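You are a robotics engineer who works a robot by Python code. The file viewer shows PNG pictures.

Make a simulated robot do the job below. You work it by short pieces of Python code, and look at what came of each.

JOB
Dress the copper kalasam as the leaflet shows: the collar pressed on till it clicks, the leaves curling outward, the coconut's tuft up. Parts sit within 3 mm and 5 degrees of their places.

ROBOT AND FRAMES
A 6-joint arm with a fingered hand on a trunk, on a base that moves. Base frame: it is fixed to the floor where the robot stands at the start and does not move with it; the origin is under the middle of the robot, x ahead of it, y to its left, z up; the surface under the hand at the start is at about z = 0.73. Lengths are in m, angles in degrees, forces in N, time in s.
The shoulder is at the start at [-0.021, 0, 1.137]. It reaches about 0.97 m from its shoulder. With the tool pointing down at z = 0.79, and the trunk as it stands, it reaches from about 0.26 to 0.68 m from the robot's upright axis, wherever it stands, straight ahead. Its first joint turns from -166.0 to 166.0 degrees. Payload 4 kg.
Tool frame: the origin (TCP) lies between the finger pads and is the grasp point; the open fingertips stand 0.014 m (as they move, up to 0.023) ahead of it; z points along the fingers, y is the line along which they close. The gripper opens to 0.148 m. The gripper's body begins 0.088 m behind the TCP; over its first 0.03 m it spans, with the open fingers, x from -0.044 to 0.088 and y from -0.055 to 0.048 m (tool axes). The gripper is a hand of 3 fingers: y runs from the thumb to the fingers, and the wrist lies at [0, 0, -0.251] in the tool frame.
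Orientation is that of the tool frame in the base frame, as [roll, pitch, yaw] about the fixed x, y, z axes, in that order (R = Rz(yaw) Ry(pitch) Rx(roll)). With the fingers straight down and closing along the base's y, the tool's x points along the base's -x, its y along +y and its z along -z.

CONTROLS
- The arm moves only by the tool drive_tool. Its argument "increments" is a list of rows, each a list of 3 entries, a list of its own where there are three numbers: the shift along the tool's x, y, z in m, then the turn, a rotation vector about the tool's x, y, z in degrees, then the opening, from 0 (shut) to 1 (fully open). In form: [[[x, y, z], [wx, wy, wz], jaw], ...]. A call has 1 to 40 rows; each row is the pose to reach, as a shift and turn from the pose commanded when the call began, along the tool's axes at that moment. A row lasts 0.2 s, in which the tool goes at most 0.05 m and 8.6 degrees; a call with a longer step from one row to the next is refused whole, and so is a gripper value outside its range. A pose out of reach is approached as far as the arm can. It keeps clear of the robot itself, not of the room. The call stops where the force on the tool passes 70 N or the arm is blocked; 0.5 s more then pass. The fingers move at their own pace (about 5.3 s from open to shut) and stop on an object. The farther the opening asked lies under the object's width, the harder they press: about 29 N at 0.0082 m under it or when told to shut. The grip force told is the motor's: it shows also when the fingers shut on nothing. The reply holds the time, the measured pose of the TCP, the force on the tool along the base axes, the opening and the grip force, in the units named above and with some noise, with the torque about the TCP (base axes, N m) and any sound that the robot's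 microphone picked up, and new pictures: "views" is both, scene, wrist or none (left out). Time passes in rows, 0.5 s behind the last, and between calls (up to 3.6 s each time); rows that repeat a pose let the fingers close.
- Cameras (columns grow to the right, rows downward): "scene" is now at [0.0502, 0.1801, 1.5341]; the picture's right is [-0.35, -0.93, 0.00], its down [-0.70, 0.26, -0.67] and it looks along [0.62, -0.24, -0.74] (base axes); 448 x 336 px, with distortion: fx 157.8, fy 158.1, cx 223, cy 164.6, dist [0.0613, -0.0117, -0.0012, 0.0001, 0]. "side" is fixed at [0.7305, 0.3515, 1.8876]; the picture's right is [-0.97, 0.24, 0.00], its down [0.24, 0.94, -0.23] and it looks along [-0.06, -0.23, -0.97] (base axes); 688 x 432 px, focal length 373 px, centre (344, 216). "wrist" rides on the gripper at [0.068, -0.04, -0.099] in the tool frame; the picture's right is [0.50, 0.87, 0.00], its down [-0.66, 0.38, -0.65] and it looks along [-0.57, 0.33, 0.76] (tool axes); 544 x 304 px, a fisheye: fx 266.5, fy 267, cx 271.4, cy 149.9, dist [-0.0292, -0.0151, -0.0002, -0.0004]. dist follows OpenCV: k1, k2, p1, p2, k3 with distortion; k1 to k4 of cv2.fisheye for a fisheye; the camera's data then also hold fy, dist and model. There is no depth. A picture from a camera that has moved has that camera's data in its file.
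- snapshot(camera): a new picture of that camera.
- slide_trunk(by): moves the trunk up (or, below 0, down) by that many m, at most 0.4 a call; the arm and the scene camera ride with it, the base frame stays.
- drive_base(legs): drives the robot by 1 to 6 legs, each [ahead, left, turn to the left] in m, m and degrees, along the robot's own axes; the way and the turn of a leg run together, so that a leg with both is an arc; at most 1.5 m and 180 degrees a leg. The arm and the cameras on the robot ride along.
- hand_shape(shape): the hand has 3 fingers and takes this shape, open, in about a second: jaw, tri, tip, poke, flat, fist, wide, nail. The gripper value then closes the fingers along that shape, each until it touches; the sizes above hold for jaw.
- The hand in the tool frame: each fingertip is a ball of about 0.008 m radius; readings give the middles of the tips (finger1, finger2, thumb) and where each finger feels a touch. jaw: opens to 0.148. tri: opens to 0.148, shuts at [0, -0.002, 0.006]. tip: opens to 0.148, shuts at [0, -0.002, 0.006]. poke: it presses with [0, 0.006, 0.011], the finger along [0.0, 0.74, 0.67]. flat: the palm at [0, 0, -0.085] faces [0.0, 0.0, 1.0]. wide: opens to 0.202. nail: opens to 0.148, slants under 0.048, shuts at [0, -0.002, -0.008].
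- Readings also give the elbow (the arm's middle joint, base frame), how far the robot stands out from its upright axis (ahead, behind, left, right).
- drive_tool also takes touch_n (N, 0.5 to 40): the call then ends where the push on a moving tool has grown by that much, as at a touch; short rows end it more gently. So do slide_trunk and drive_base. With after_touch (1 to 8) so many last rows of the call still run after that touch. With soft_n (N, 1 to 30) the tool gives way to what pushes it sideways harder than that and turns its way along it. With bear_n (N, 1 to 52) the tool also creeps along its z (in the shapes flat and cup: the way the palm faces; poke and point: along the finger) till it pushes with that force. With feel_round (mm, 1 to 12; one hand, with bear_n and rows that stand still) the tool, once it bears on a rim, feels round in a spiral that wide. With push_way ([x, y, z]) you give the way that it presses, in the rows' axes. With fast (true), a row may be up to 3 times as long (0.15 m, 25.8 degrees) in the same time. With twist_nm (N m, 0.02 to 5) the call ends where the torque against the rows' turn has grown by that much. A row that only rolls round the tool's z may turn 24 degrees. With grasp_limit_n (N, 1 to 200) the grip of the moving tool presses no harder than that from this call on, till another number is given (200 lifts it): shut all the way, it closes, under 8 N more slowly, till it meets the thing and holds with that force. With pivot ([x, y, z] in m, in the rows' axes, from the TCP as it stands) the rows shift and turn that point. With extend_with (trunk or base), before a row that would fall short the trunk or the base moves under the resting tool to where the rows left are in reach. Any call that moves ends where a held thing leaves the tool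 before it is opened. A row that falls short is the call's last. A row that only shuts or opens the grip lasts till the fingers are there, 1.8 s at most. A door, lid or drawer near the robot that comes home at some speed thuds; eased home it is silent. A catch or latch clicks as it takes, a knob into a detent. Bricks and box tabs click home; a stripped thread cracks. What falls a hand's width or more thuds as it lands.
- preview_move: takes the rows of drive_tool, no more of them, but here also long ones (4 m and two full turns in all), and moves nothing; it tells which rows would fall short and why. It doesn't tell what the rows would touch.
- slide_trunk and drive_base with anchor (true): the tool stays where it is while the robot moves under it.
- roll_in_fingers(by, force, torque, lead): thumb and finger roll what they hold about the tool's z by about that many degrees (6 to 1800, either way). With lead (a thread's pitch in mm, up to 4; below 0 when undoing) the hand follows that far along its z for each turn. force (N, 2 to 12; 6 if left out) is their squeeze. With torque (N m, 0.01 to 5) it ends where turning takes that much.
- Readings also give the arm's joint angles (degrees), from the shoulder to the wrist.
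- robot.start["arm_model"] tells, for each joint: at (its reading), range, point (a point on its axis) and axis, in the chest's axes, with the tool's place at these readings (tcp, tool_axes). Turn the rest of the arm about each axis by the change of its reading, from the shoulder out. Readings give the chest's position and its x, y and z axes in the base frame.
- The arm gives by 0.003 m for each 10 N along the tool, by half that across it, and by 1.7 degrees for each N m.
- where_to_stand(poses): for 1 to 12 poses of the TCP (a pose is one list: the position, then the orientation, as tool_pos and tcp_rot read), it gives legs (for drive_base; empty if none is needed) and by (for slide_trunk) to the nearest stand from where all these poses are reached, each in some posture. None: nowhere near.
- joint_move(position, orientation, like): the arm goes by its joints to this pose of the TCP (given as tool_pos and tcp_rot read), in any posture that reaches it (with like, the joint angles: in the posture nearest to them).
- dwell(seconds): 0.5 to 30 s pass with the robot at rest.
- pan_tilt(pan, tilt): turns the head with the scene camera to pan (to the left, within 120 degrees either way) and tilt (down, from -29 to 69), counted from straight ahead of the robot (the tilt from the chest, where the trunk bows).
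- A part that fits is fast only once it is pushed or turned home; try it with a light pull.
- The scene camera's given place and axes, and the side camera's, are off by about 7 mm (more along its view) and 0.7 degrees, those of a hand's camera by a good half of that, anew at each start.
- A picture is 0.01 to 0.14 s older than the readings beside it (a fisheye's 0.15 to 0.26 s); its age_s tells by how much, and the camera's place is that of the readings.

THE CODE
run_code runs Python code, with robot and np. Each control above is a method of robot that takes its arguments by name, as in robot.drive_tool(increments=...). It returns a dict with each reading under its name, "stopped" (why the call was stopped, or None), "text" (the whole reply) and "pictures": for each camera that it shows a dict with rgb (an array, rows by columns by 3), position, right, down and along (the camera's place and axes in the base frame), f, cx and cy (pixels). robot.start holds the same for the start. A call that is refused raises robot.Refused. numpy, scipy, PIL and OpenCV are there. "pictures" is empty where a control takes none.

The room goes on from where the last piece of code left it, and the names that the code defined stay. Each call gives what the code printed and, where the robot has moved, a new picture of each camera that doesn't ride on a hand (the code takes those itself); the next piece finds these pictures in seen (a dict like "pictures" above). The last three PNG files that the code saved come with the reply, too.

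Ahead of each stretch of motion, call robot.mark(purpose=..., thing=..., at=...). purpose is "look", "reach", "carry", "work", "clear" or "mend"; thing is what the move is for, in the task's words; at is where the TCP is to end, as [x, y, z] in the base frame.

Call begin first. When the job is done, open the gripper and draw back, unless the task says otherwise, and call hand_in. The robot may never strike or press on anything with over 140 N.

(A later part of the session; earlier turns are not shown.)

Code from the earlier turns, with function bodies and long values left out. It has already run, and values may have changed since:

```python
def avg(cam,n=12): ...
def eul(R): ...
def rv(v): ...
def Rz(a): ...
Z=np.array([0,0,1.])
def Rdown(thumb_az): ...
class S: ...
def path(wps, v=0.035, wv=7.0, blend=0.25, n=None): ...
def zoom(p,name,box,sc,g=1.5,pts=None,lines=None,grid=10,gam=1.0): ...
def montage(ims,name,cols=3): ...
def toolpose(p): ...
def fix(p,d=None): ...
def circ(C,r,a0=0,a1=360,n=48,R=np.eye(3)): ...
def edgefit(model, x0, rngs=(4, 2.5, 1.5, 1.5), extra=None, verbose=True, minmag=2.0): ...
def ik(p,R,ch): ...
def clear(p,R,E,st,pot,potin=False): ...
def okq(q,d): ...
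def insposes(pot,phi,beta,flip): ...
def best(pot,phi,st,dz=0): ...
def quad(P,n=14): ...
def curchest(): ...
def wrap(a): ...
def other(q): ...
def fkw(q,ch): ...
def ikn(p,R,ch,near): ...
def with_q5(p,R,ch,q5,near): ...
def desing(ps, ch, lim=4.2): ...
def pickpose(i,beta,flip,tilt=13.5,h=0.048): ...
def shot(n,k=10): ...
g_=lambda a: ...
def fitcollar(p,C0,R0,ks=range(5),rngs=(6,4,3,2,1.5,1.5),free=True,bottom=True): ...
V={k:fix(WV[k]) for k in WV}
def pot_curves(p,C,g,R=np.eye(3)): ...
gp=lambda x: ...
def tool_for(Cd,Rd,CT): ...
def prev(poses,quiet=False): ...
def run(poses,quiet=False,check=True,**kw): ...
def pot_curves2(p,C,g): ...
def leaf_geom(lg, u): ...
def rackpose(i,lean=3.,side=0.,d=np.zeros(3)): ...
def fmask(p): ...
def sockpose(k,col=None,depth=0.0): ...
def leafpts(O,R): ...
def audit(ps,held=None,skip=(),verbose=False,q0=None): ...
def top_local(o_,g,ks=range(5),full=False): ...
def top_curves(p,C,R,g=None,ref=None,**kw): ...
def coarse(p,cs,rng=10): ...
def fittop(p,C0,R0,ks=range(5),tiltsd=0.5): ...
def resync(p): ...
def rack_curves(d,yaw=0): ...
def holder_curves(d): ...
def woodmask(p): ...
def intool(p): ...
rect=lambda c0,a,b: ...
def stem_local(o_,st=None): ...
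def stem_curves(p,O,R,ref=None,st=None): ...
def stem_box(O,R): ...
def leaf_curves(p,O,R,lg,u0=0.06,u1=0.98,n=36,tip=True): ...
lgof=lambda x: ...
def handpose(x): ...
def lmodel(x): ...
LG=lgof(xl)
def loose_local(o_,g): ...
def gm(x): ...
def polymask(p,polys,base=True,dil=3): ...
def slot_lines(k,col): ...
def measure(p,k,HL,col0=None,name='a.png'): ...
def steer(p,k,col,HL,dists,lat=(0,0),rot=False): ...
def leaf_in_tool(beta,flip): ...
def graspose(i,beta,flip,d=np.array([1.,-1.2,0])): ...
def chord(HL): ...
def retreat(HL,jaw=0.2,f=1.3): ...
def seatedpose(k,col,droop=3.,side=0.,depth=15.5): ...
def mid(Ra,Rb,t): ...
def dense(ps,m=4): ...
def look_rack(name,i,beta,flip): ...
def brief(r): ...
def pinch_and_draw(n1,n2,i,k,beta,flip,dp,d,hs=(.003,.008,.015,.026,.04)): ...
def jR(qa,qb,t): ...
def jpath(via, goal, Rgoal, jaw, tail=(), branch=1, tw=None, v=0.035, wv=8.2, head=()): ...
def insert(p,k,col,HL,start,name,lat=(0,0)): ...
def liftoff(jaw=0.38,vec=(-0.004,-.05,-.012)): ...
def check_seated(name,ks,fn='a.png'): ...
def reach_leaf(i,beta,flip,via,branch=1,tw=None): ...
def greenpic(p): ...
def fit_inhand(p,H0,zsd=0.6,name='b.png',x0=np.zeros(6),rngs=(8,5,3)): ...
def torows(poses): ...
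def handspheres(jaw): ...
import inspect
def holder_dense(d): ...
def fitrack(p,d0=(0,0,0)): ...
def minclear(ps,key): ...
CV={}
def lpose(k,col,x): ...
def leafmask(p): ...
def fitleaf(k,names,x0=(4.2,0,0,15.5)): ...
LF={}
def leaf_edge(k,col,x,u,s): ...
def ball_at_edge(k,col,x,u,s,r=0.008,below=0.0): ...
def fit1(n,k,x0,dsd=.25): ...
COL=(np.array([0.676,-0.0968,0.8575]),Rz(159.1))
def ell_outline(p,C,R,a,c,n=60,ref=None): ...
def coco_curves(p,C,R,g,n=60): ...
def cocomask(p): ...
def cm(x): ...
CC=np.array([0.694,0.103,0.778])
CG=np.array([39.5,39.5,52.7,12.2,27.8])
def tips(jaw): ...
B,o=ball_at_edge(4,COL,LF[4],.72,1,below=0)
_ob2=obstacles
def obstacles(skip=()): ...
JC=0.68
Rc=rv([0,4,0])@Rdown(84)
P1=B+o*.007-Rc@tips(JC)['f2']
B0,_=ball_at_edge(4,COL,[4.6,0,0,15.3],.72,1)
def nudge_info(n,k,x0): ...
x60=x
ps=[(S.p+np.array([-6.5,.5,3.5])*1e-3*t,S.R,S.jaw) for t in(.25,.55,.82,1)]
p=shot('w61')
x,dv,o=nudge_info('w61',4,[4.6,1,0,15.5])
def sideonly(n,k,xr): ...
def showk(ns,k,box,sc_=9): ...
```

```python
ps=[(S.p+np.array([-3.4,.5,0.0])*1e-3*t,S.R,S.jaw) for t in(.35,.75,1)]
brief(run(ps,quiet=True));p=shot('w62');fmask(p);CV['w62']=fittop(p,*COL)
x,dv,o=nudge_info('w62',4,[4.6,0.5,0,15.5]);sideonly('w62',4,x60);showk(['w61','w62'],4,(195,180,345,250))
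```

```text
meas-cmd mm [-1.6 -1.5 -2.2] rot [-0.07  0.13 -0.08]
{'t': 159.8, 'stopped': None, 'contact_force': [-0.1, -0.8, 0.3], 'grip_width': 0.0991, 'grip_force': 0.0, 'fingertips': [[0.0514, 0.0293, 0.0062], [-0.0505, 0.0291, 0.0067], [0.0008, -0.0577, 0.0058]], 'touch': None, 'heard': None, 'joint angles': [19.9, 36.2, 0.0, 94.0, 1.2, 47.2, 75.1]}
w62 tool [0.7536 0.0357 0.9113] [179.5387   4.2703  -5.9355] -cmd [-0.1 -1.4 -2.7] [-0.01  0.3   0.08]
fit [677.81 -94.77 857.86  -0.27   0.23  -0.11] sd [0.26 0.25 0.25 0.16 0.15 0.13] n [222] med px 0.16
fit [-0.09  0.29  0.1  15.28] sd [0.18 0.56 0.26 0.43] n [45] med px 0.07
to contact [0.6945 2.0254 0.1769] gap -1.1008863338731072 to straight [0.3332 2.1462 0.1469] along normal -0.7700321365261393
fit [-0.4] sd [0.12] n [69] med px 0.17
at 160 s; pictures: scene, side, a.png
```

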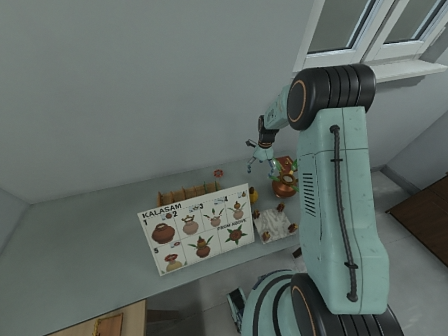

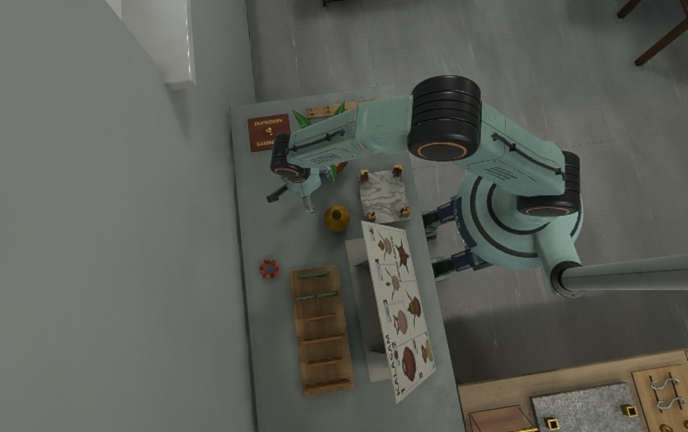

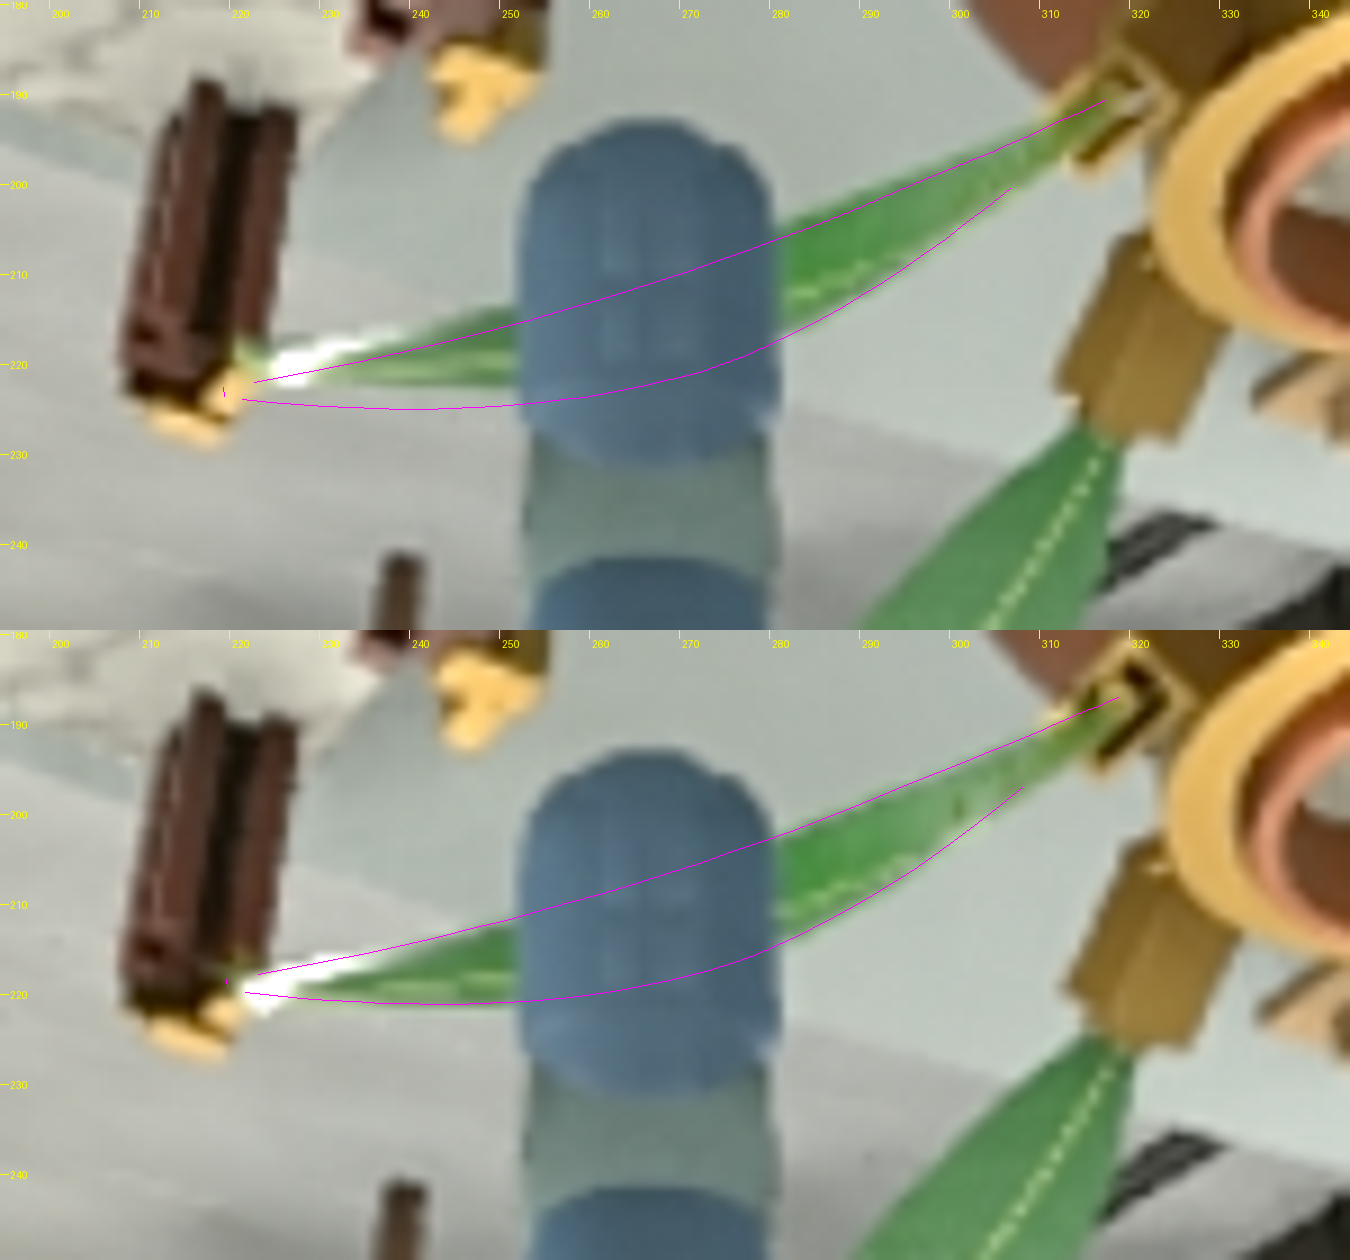

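```python
LF[4]=x;COL=(np.array([0.6778,-0.095,0.858]),Rz(159.1))
for k_,names in [(0,['w49','w56','w59','w60']),(1,['w59','w60','w62']),(2,['w42','w41','w56','w60']),(3,['w42','w48','w49','w41','w60'])]:
    LF[k_]=fitleaf(k_,names,LF[k_]);print(k_,'total',np.linalg.norm(LF[k_][:3]).round(2))
def fitcoco(p,C0,t0=(0,0),tsd=30,g=None):
    g=CG if g is None else g;cocomask(p)
    return edgefit(lambda x:[(p,coco_curves(p,x[:3]*1e-3,rv([x[3],x[4],0]),g,120))],[*(C0*1e3),*t0],rngs=(5,3,2,1.5,1.5),extra=lambda x:(x[3:5]-t0)/tsd)
for n in['w60','w61','w62']: xx=fitcoco(V[n],CC,tsd=.3)
CC=np.array([0.6945,0.1035,0.778])
Pg=CC-Rc@[0,0,.004]
ps=path([(S.p+[.008,.012,0],Rc,JC),(np.array([0.752,0.082,0.912]),Rc,JC),(np.array([0.705,0.104,0.895]),Rc,JC),(Pg+[0,0,0.045],Rc,JC)],v=.025);audit(dense(ps));print(len(ps));prev(ps)
for a in ps: print(a[0],[round(minclear([a],k_)*1e3) for k_ in ['S4','coco','leaflet']])
```

```text
fit [ 4.51 -0.5  -0.05 15.05] sd [0.11 0.09 0.24 0.13] n [83, 70, 77, 37] med px 0.26
0 total 4.54
fit [ 4.89 -0.16 -0.65 15.63] sd [0.09 0.09 0.35 0.12] n [75, 79, 81] med px 0.26
1 total 4.93
fit [ 4.59  0.78  1.54 15.33] sd [0.34 0.18 0.88 0.24] n [57, 63, 13, 1] med px 0.21
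2 total 4.9
fit [ 4.52  1.04 -0.45 15.41] sd [0.09 0.07 0.31 0.12] n [78, 83, 81, 78, 19] med px 0.26
3 total 4.66
fit [696.13 103.49 779.4    0.16   0.07] sd [0.21 0.08 0.39 0.2  0.22] n [96] med px 0.17
fit [694.95 102.4  779.34  -0.01   0.15] sd [0.19 0.08 0.36 0.16 0.22] n [101] med px 0.15
fit [694.96 103.87 779.28   0.16   0.43] sd [0.18 0.09 0.36 0.2  0.26] n [101] med px 0.15
rows 36 max step [1. 1. 0. 1. 0. 1. 1.] min [14. 31.  0. 93.  1. 29. 75.] max [ 20.  38.   0. 110.   1.  48.  81.] end [ 14.  38.   0. 110.   1.  29.  80.]
close: [('hand', 'S4', 1, 0), ('hand', 'coco', 23, 35)]
9
every row is in reach
[0.7589 0.0464 0.9139] [6, 75, 126]
[0.7565 0.0667 0.9129] [6, 70, 113]
[0.7468 0.0841 0.9101] [12, 56, 94]
[0.7283 0.0931 0.9034] [22, 48, 73]
[0.7099 0.1017 0.8963] [39, 47, 52]
[0.7025 0.1039 0.8787] [43, 42, 43]
[0.6993 0.1037 0.8571] [42, 37, 42]
[0.6961 0.1036 0.8356] [30, 29, 46]
[0.6948 0.1035 0.827 ] [26, 23, 49]
at 160 s; pictures: scene, side
```

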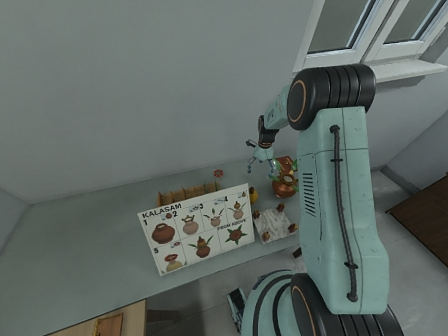

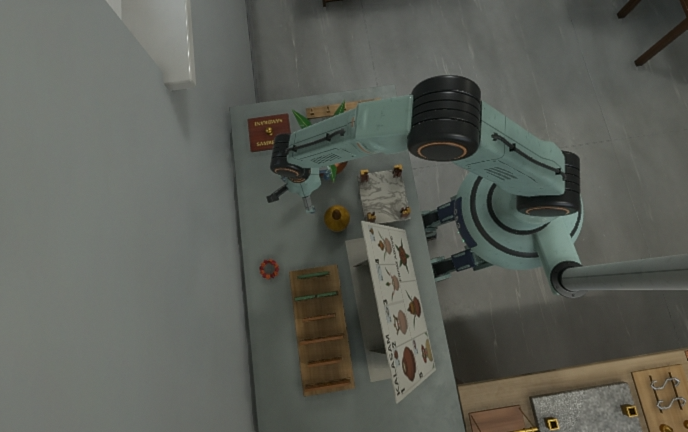

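```python
CC=np.array([0.695,0.1033,0.7793]);Pg=CC-Rc@[0,0,.004]
ps=path([(S.p+[.012,.008,0],Rc,JC),(np.array([0.758,0.08,0.912]),Rc,JC),(np.array([0.707,0.105,0.895]),Rc,JC),(Pg+[0,0,0.045],Rc,JC)],v=.025);audit(dense(ps))
print([round(minclear([a],'S4')*1e3) for a in ps])
robot.mark(purpose='reach',thing='coconut',at=list(map(float,Pg)))
brief(run(ps,quiet=True));p=shot('w63');xx=fitcoco(p,CC,tsd=.5);tp,tR=toolpose(p);print('coco in tool',tR.T@(xx[:3]*1e-3-tp)*1e3)
zoom(p,'a.png',(0,0,544,304),3,grid=20,g=2,gam=.8,lines=coco_curves(p,xx[:3]*1e-3,rv([*xx[3:],0]),CG)+leaf_curves(p,*lpose(4,COL,LF[4]),LG)+top_curves(p,*COL))
sd=fix(avg('side',6));sc=fix(avg('scene',6));montage([zoom(sd,None,(280,130,420,260),6,grid=20),zoom(sc,None,(215,120,320,218),8,grid=20)],'b.png',2)
```

```text
rows 36 max step [1. 1. 0. 1. 0. 1. 1.] min [14. 31.  0. 92.  1. 29. 75.] max [ 20.  38.   0. 110.   1.  48.  81.] end [ 14.  38.   0. 110.   1.  29.  80.]
close: [('hand', 'S4', 2, 0), ('hand', 'coco', 23, 35)]
[8, 10, 12, 19, 36, 43, 42, 31, 26]
meas-cmd mm [-2.1  0.  -4. ] rot [-0.06  0.23  0.02]
{'t': 161.9, 'stopped': None, 'contact_force': [0.2, 0.5, -0.6], 'grip_width': 0.0991, 'grip_force': 0.0, 'fingertips': [[0.0514, 0.0293, 0.0062], [-0.0505, 0.0291, 0.0067], [0.0008, -0.0577, 0.0058]], 'touch': None, 'heard': None, 'joint angles': [14.3, 38.5, 0.0, 110.3, 1.3, 28.5, 80.3]}
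w63 tool [0.6934 0.1018 0.8256] [179.4691   4.3059  -5.9507] -cmd [-1.9 -1.5 -2.7] [-0.08  0.34  0.07]
fit [694.75 102.41 776.31  -0.25   0.84] sd [0.07 0.05 0.12 0.12 0.19] n [117] med px 0.16
coco in tool [ 4.9693 -1.162  49.026 ]
at 162 s; pictures: scene, side, a.png, b.png
```

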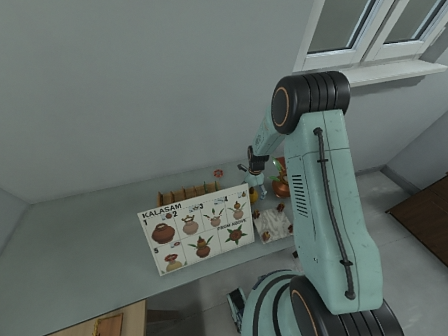

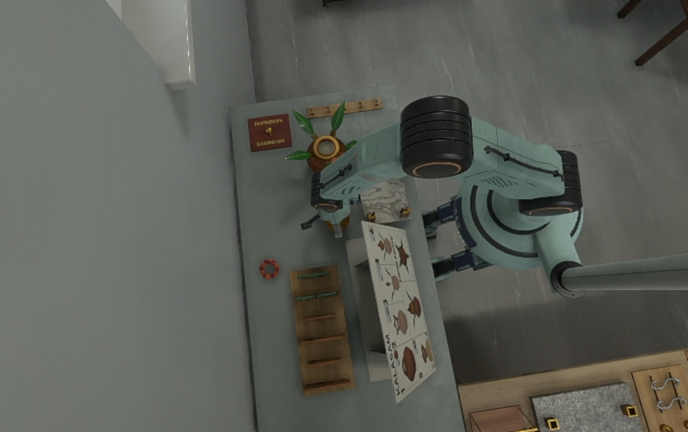

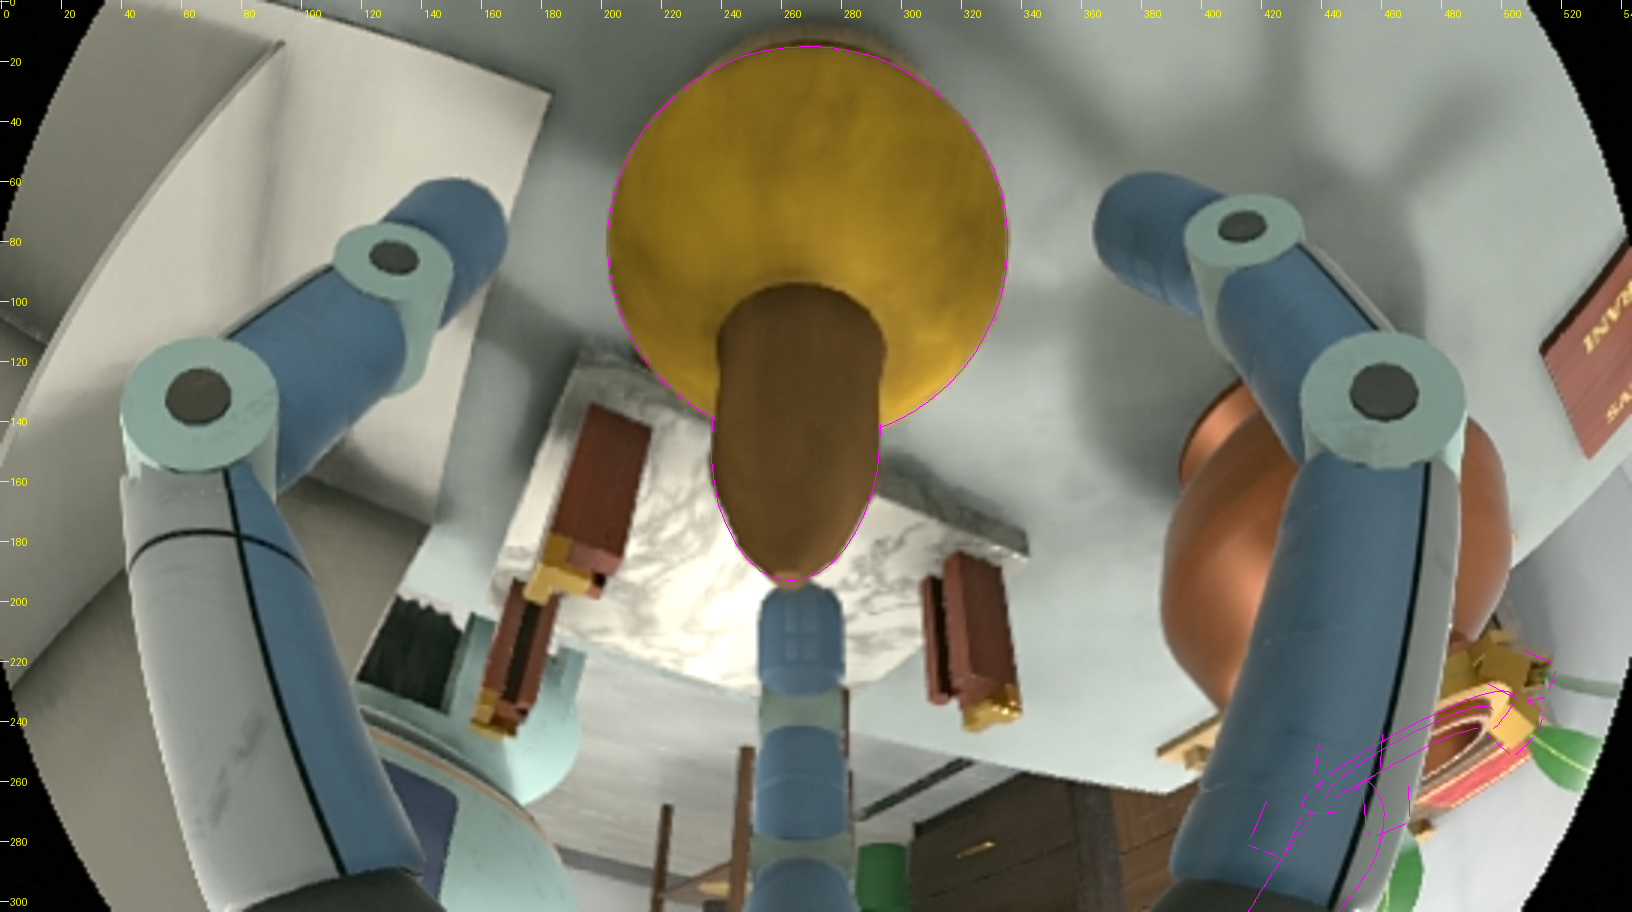

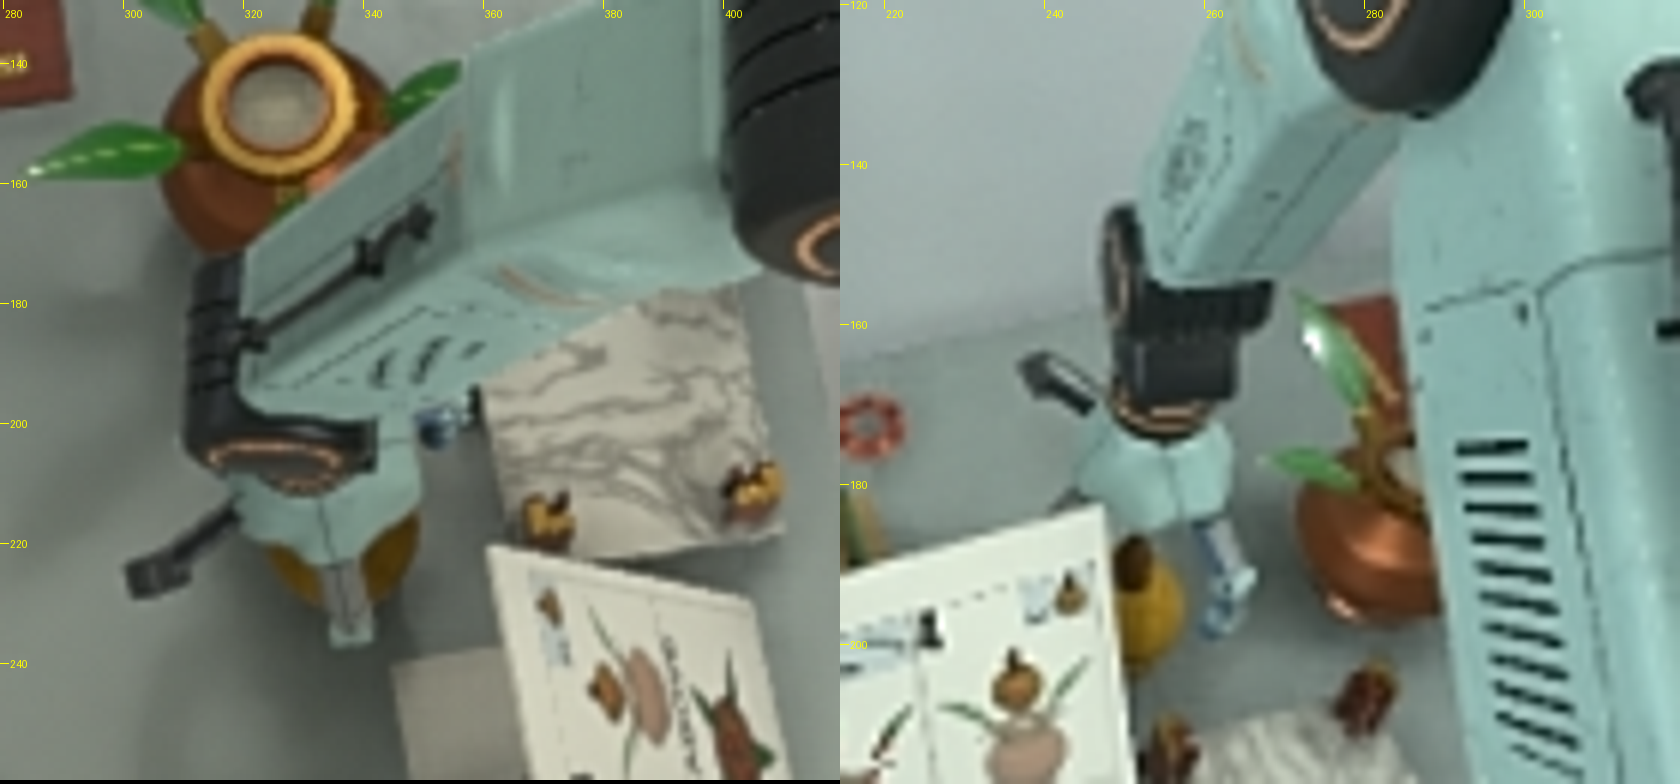

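```python
dv=xx[:3]*1e-3-tR@[0,0,.005]-tp;print(dv*1e3)
ps=path([(S.p+dv,Rc,0.6)],v=.02);audit(dense(ps))
brief(run(ps,quiet=True));p=shot('w64');xx=fitcoco(p,xx[:3]*1e-3,tsd=.5);tp,tR=toolpose(p);print('coco in tool',tR.T@(xx[:3]*1e-3-tp)*1e3)
zoom(p,'a.png',(0,0,544,304),3,grid=20,g=2,gam=.8,lines=coco_curves(p,xx[:3]*1e-3,rv([*xx[3:],0]),CG))
```

```text
[  1.7184   0.579  -44.2837]
rows 16 max step [0. 1. 0. 0. 0. 0. 0.] min [ 14.  38.   0. 108.   1.  25.  80.] max [ 14.  44.   0. 110.   2.  29.  80.] end [ 14.  44.   0. 108.   2.  25.  80.]
close: [('hand', 'coco', 0, 15), ('hand', 'S4', 19, 10), ('hand', 'table', 35, 15), ('hand', 'posts', 37, 15)]
meas-cmd mm [-2.3 -0.5 -3.8] rot [-0.06  0.23  0.02]
{'t': 163.2, 'stopped': None, 'contact_force': [0.5, 0.2, 0.1], 'grip_width': 0.0888, 'grip_force': 0.0, 'fingertips': [[0.046, 0.0262, 0.0056], [-0.046, 0.0272, 0.0065], [0.0004, -0.0539, 0.0059]], 'touch': None, 'heard': None, 'joint angles': [14.2, 44.7, 0.0, 108.3, 1.4, 24.4, 80.3]}
w64 tool [0.6962 0.1017 0.7796] [179.5664   4.3383  -5.9623] -cmd [-0.8 -2.1 -4.4] [0.02 0.36 0.05]
fit [696.33 103.2  776.59   0.2    0.13] sd [0.05 0.04 0.07 0.19 0.42] n [109] med px 0.18
coco in tool [ 0.2447 -1.4978  2.9472]
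at 163 s; pictures: scene, side, a.png
```

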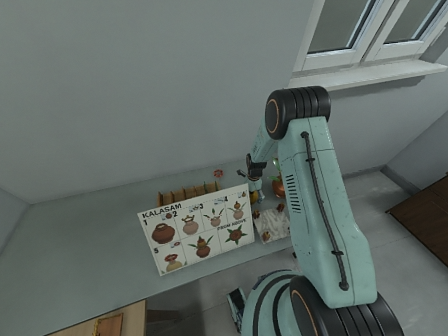

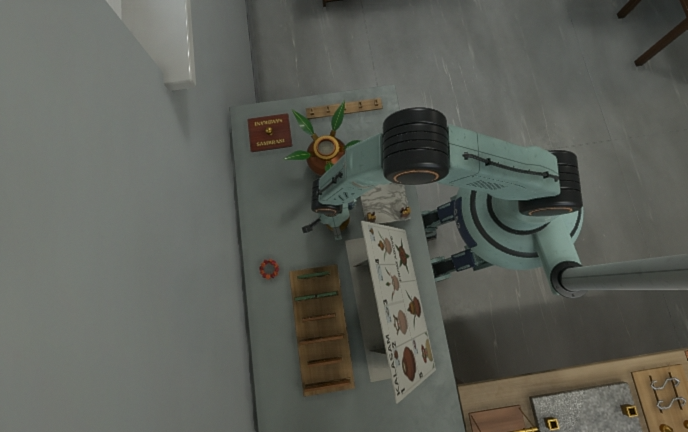

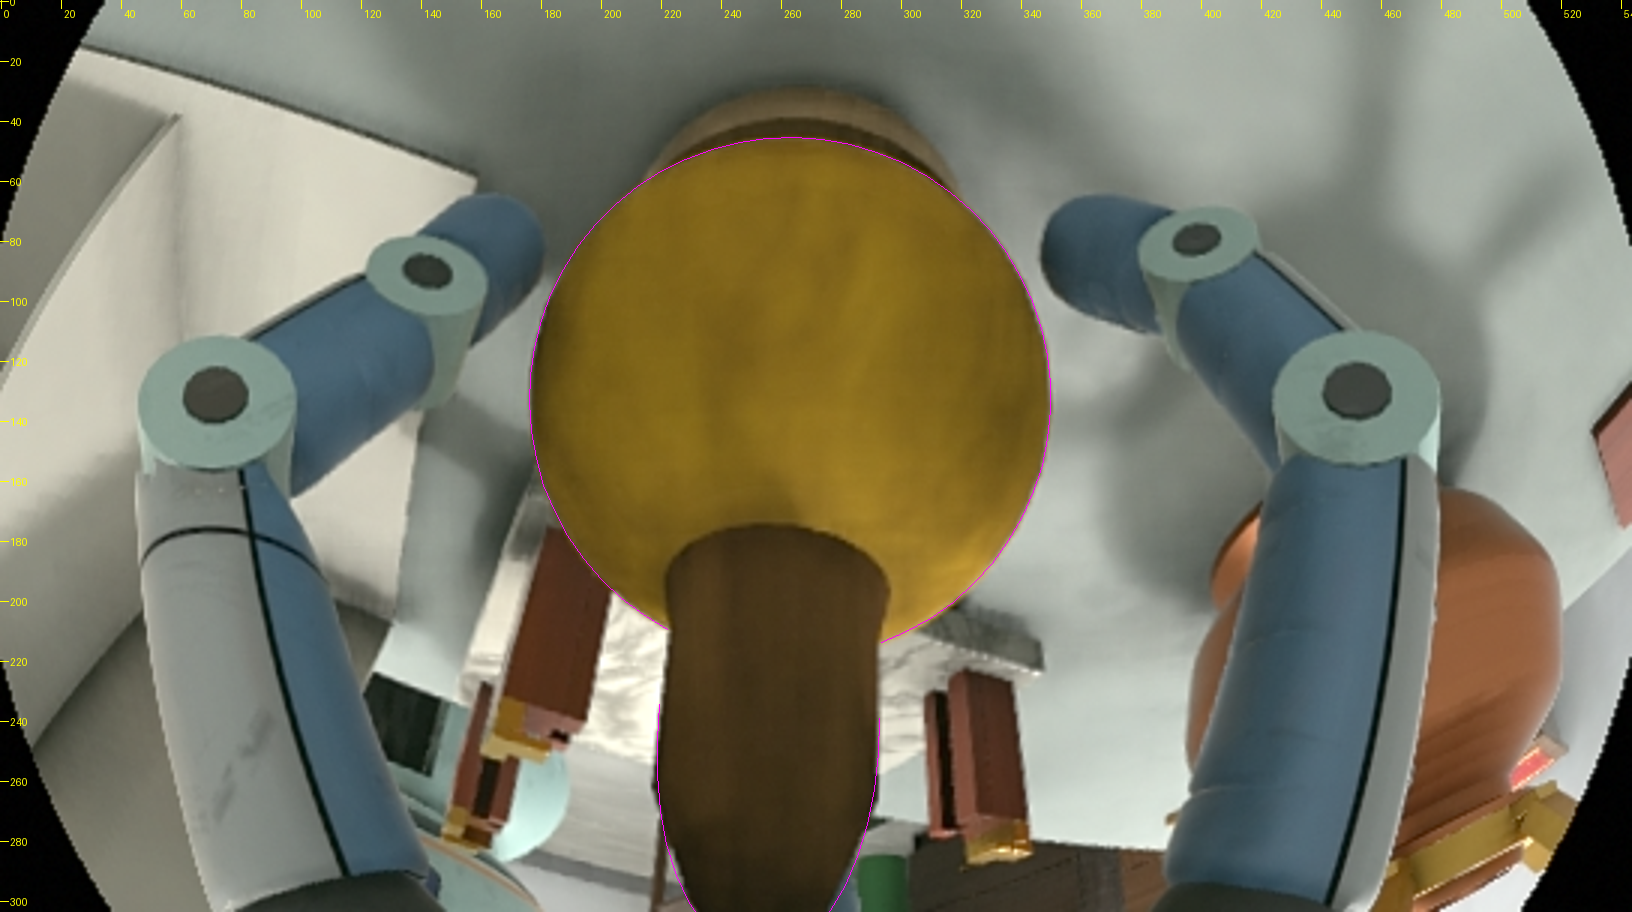

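```python
def neck(p,C,R,rz):
    o_=R.T@(p['position']-C);ca=np.degrees(np.arctan2(o_[1],o_[0]));return C+circ(np.array([0,0,rz[1]*1e-3]),rz[0]*1e-3,ca-75,ca+75,40)@R.T
def cm2(x): return [(V[n],coco_curves(V[n],x[3*j:3*j+3]*1e-3,np.eye(3),[39.5,39.5,*x[9:12]],120)+[neck(V[n],x[3*j:3*j+3]*1e-3,np.eye(3),x[12:14])]) for j,n in enumerate(['w62','w63','w64'])]
cocomask(V['w62']);x=edgefit(cm2,[695,103.9,779.3,694.7,102.4,776.3,696.3,103.2,776.6,52.7,12.2,27.8,13.5,38],rngs=(5,3,2,1.5));CG=np.r_[39.5,39.5,x[9:12]];NK=x[12:14]
def coco_all(p,x): R=rv([x[3],x[4],0]);C=np.array(x[:3])*1e-3;return coco_curves(p,C,R,CG,120)+[neck(p,C,R,NK)]
def fitcoco(p,C0,t0=(0,0),tsd=30,rngs=(6,4,3,2,1.5)):
    cocomask(p);return edgefit(lambda x:[(p,coco_all(p,x))],[*(C0*1e3),*t0],rngs=rngs,extra=lambda x:(x[3:5]-t0)/tsd)
xx=fitcoco(p,xx[:3]*1e-3)
p1=S.p+[0,.001,.001]
brief(run([(p1,S.R,0.57),(p1,S.R,0.0)],quiet=True,grasp_limit_n=16))
assert S.r['grip_force']>10
TC=COL[0]+Z*(0.0042+0.0306)
robot.mark(purpose='carry',thing='coconut',at=list(map(float,TC+Z*.004)))
brief(run([(S.p+Z*h+np.array([.15,.1,0])*max(h-.015,0),S.R,0.0) for h in(.004,.012,.025,.04)],quiet=True))
p=shot('w65');tp,tR=toolpose(p);xx=fitcoco(p,tp+tR@[0,0,.004]);HC=tR.T@(xx[:3]*1e-3-tp);print('coco in tool',HC*1e3)
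zoom(p,'a.png',(0,0,544,304),3,grid=20,g=2,gam=.8,lines=coco_all(p,xx))
sd=fix(avg('side',6));sc=fix(avg('scene',10));montage([zoom(sd,None,(280,130,420,260),6,grid=20),zoom(sc,None,(235,160,290,210),15,grid=20)],'b.png',2)
```

```text
fit [695.   103.86 779.45 694.79 102.42 776.28 696.36 103.14 776.68  52.22
  12.23  27.38  13.86  36.49] sd [0.17 0.07 0.28 0.06 0.04 0.11 0.05 0.03 0.07 1.77 0.19 1.98 0.06 0.11] n [129, 156, 149] med px 0.15
fit [696.34 103.2  776.62   0.19  -0.06] sd [0.05 0.04 0.07 0.07 0.09] n [152] med px 0.18
meas-cmd mm [-1.7 -0.8 -4.4] rot [-0.06  0.23  0.02]
{'t': 164.5, 'stopped': None, 'contact_force': [-0.1, 1.0, 0.0], 'grip_width': 0.0743, 'grip_force': 16.3, 'fingertips': [[0.0379, 0.0223, 0.0063], [-0.0386, 0.0225, 0.005], [-0.0002, -0.0452, 0.0047]], 'touch': [[0.0346, 0.0196, 0.0056], [-0.0352, 0.0203, 0.0052], [0.0002, -0.0401, 0.0056]], 'heard': None, 'joint angles': [14.1, 44.5, 0.0, 108.4, 1.5, 24.4, 80.4]}
meas-cmd mm [-2.6 -1.9 -2.7] rot [-0.08  0.03  0.02]
{'t': 165.8, 'stopped': None, 'contact_force': [-0.3, 0.4, -3.1], 'grip_width': 0.0743, 'grip_force': 15.9, 'fingertips': [[0.0379, 0.0223, 0.0063], [-0.0386, 0.0225, 0.005], [-0.0002, -0.0452, 0.0047]], 'touch': [[0.0343, 0.0206, 0.0046], [-0.0359, 0.0199, 0.0047], [0.0002, -0.04, 0.005]], 'heard': None, 'joint angles': [13.8, 39.1, 0.0, 109.4, 1.2, 28.8, 80.9]}
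w65 tool [0.6995 0.1069 0.8222] [179.4839   4.1834  -5.9944] -cmd [-1.3 -0.5 -2.8] [-0.08  0.21  0.03]
fit [699.14 107.27 819.05   0.13  -0.08] sd [0.05 0.04 0.08 0.07 0.1 ] n [142] med px 0.17
coco in tool [-0.1482 -0.351   3.1807]
at 166 s; pictures: scene, side, a.png, b.png
```

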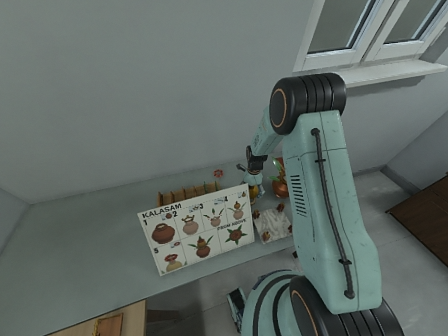

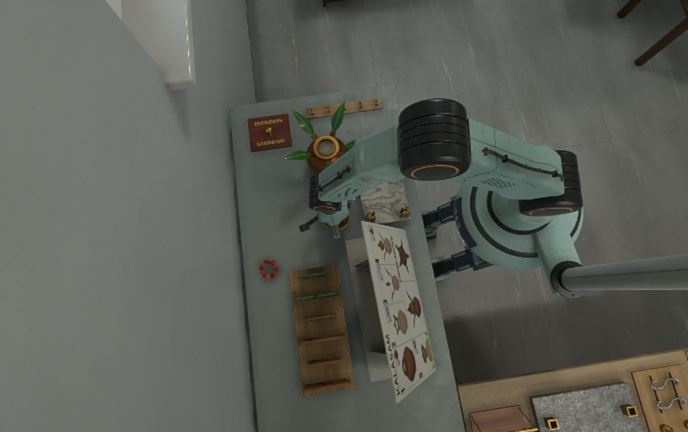

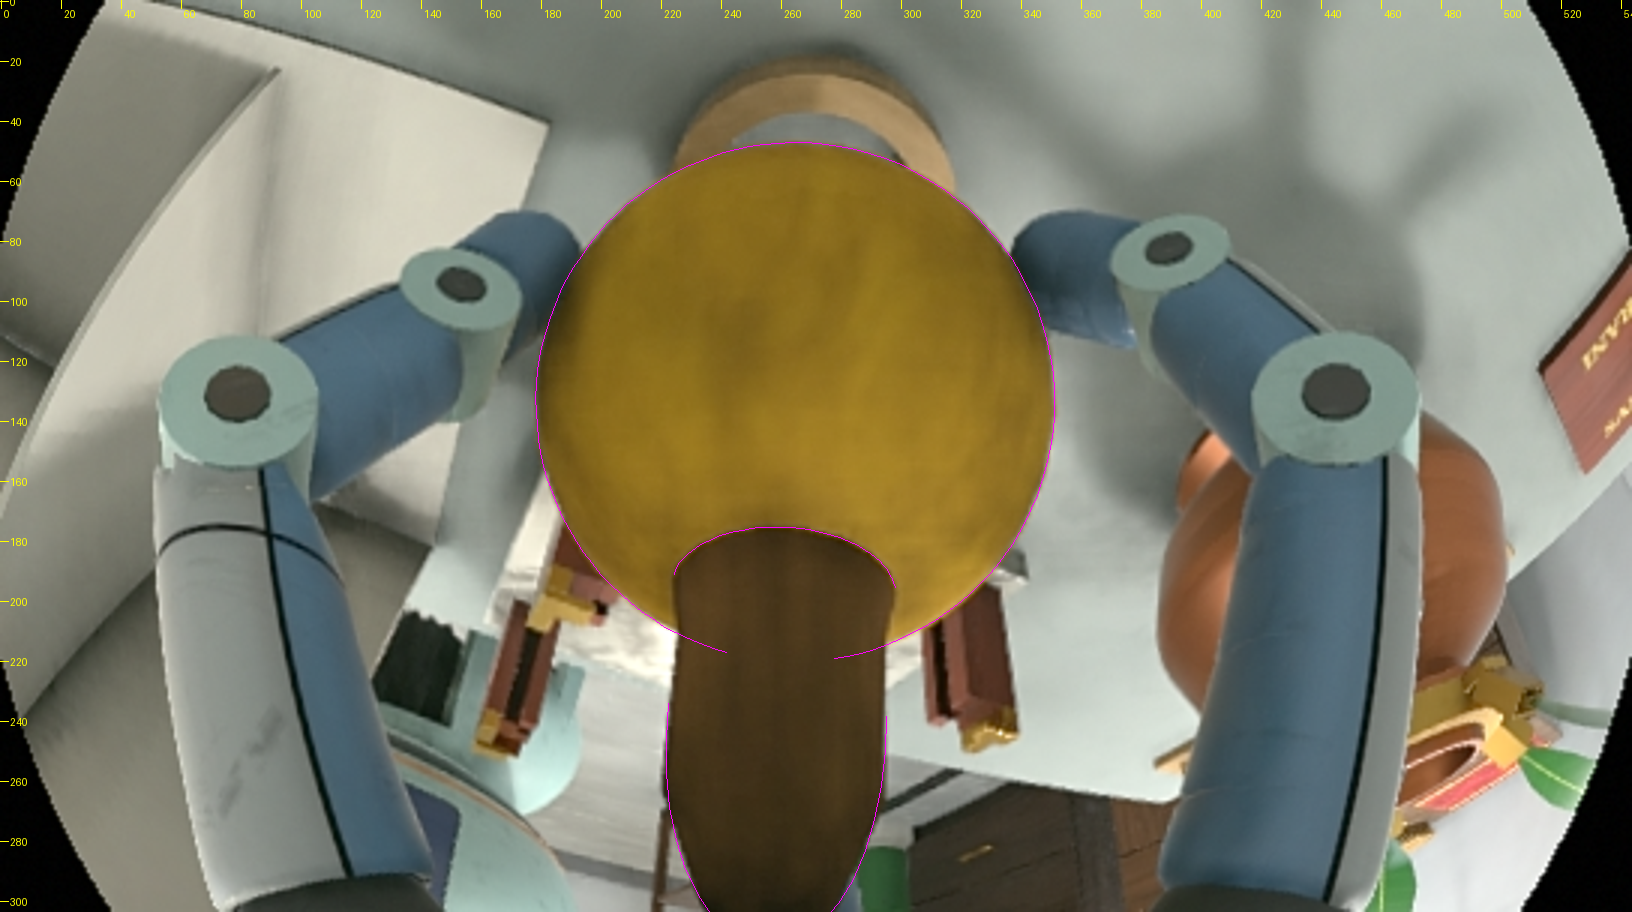

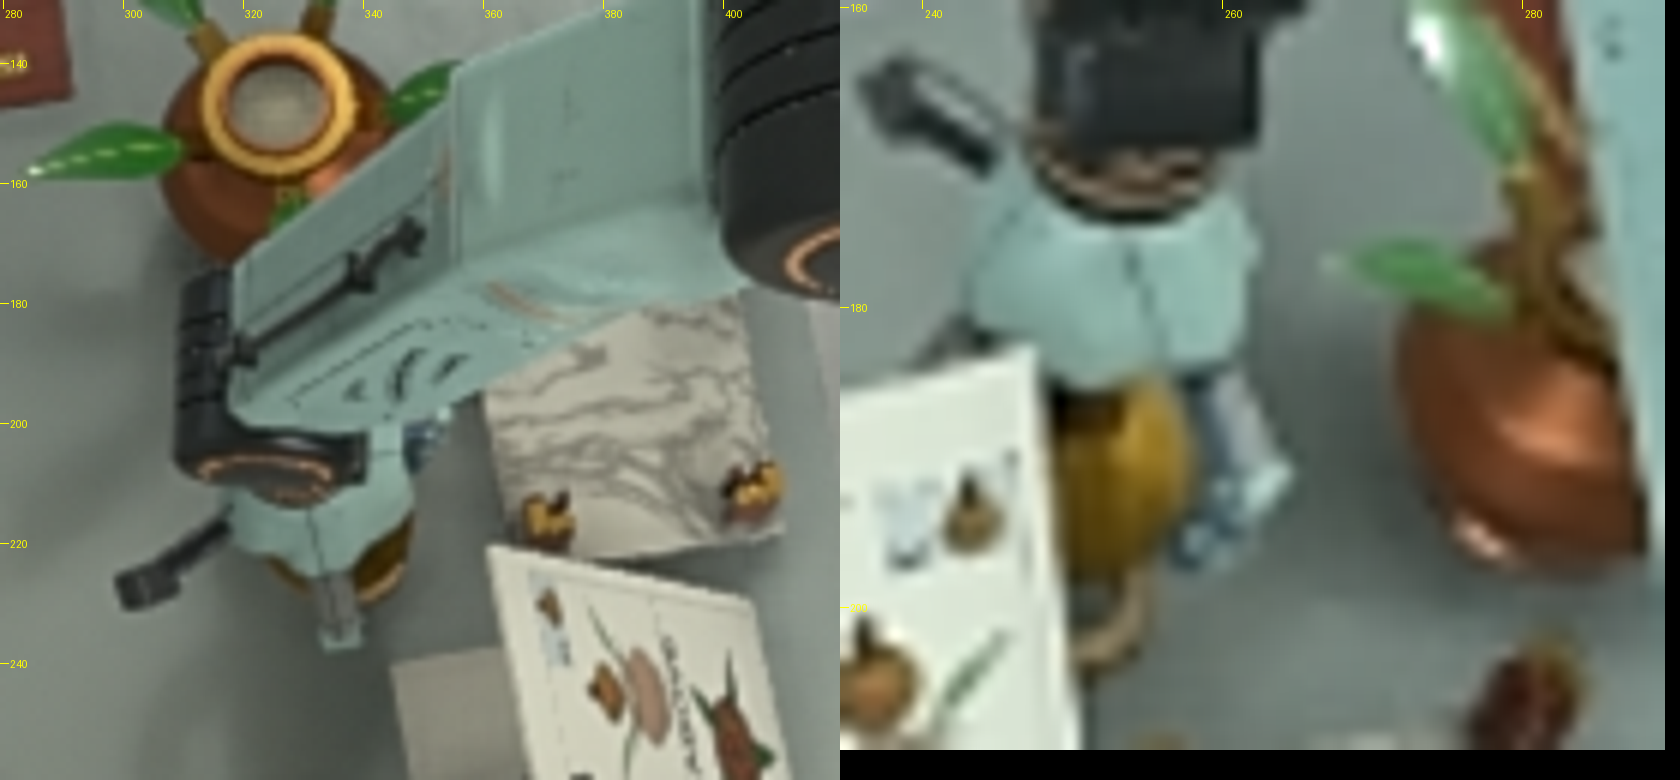

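```python
HA=tR.T@rv([xx[3],xx[4],0])
Rp=Rz(-9)@Rc;Pp=TC-Rp@HC
def cococlear(ps):
    O=obstacles(('coco',));out={}
    for p_,R_,j in ps:
        C=p_+R_@HC-Z*.004
        for k_,o in O.items(): out[k_]=min(out.get(k_,9),(np.linalg.norm(o[:,:3]-C,axis=1)-o[:,3]-.0435).min())
    return {k_:round(v*1e3) for k_,v in out.items() if v<.06}
ps=path([(np.array([0.712,0.105,0.935]),Rc,0),(np.array([0.705,0.06,0.998]),mid(Rc,Rp,.3),0),(np.array([0.686,-0.05,0.995]),mid(Rc,Rp,.8),0),(Pp+Z*.06,Rp,0),(Pp+Z*.033,Rp,0)],v=.028)
audit([(a,b,.5) for a,b,c in dense(ps)],skip=('coco',));cl=cococlear(dense(ps));print(cl,len(ps))
assert min(cl.values())>12
brief(run(ps,quiet=True));p=shot('w66');tp,tR=toolpose(p);xx=fitcoco(p,tp+tR@HC);print('coco in tool',tR.T@(xx[:3]*1e-3-tp)*1e3)
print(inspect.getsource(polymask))
zoom(p,'a.png',(0,0,544,304),3,grid=20,g=2,gam=.8,lines=coco_all(p,xx)+top_curves(p,*COL)+sum([leaf_curves(p,*lpose(k_,COL,LF[k_]),LG) for k_ in range(5)],[]))
```

```text
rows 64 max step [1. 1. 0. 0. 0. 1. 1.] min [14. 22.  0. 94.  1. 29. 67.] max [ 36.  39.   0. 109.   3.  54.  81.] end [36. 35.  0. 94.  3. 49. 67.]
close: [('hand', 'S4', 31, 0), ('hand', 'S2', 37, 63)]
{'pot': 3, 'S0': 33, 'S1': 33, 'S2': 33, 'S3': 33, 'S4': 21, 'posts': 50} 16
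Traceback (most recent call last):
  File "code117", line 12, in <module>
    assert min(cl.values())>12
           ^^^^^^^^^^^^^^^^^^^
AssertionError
at 166 s; pictures: none, as the robot has not moved
```

```python
brief(run(ps,quiet=True));p=shot('w66');tp,tR=toolpose(p);xx=fitcoco(p,tp+tR@HC);print('coco in tool',tR.T@(xx[:3]*1e-3-tp)*1e3)
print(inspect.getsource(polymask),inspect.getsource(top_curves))
zoom(p,'a.png',(0,0,544,304),3,grid=20,g=2,gam=.8,lines=coco_all(p,xx)+top_curves(p,*COL)+sum([leaf_curves(p,*lpose(k_,COL,LF[k_]),LG) for k_ in range(5)],[]))
```

```text
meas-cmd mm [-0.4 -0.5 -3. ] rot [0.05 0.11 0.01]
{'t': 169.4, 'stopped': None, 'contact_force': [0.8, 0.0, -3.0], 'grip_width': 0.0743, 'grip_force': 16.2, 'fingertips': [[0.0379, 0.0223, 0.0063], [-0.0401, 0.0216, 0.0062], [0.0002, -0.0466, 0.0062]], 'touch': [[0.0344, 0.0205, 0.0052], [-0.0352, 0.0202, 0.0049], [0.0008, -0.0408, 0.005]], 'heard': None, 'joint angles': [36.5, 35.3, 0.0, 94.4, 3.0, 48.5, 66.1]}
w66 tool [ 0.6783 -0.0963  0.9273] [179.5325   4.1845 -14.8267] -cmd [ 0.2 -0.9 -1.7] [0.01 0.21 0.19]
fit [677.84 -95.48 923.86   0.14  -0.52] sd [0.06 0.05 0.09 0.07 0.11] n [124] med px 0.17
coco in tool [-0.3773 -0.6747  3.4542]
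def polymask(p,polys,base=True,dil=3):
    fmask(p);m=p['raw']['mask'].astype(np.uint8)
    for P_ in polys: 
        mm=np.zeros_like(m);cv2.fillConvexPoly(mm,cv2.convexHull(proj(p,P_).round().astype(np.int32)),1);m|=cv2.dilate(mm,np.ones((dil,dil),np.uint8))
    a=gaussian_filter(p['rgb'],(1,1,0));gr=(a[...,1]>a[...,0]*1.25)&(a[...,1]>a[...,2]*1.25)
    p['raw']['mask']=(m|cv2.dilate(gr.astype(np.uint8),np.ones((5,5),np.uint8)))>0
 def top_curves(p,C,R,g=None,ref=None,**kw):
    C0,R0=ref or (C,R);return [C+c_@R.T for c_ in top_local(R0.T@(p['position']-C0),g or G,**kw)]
at 169 s; pictures: scene, side, a.png
```

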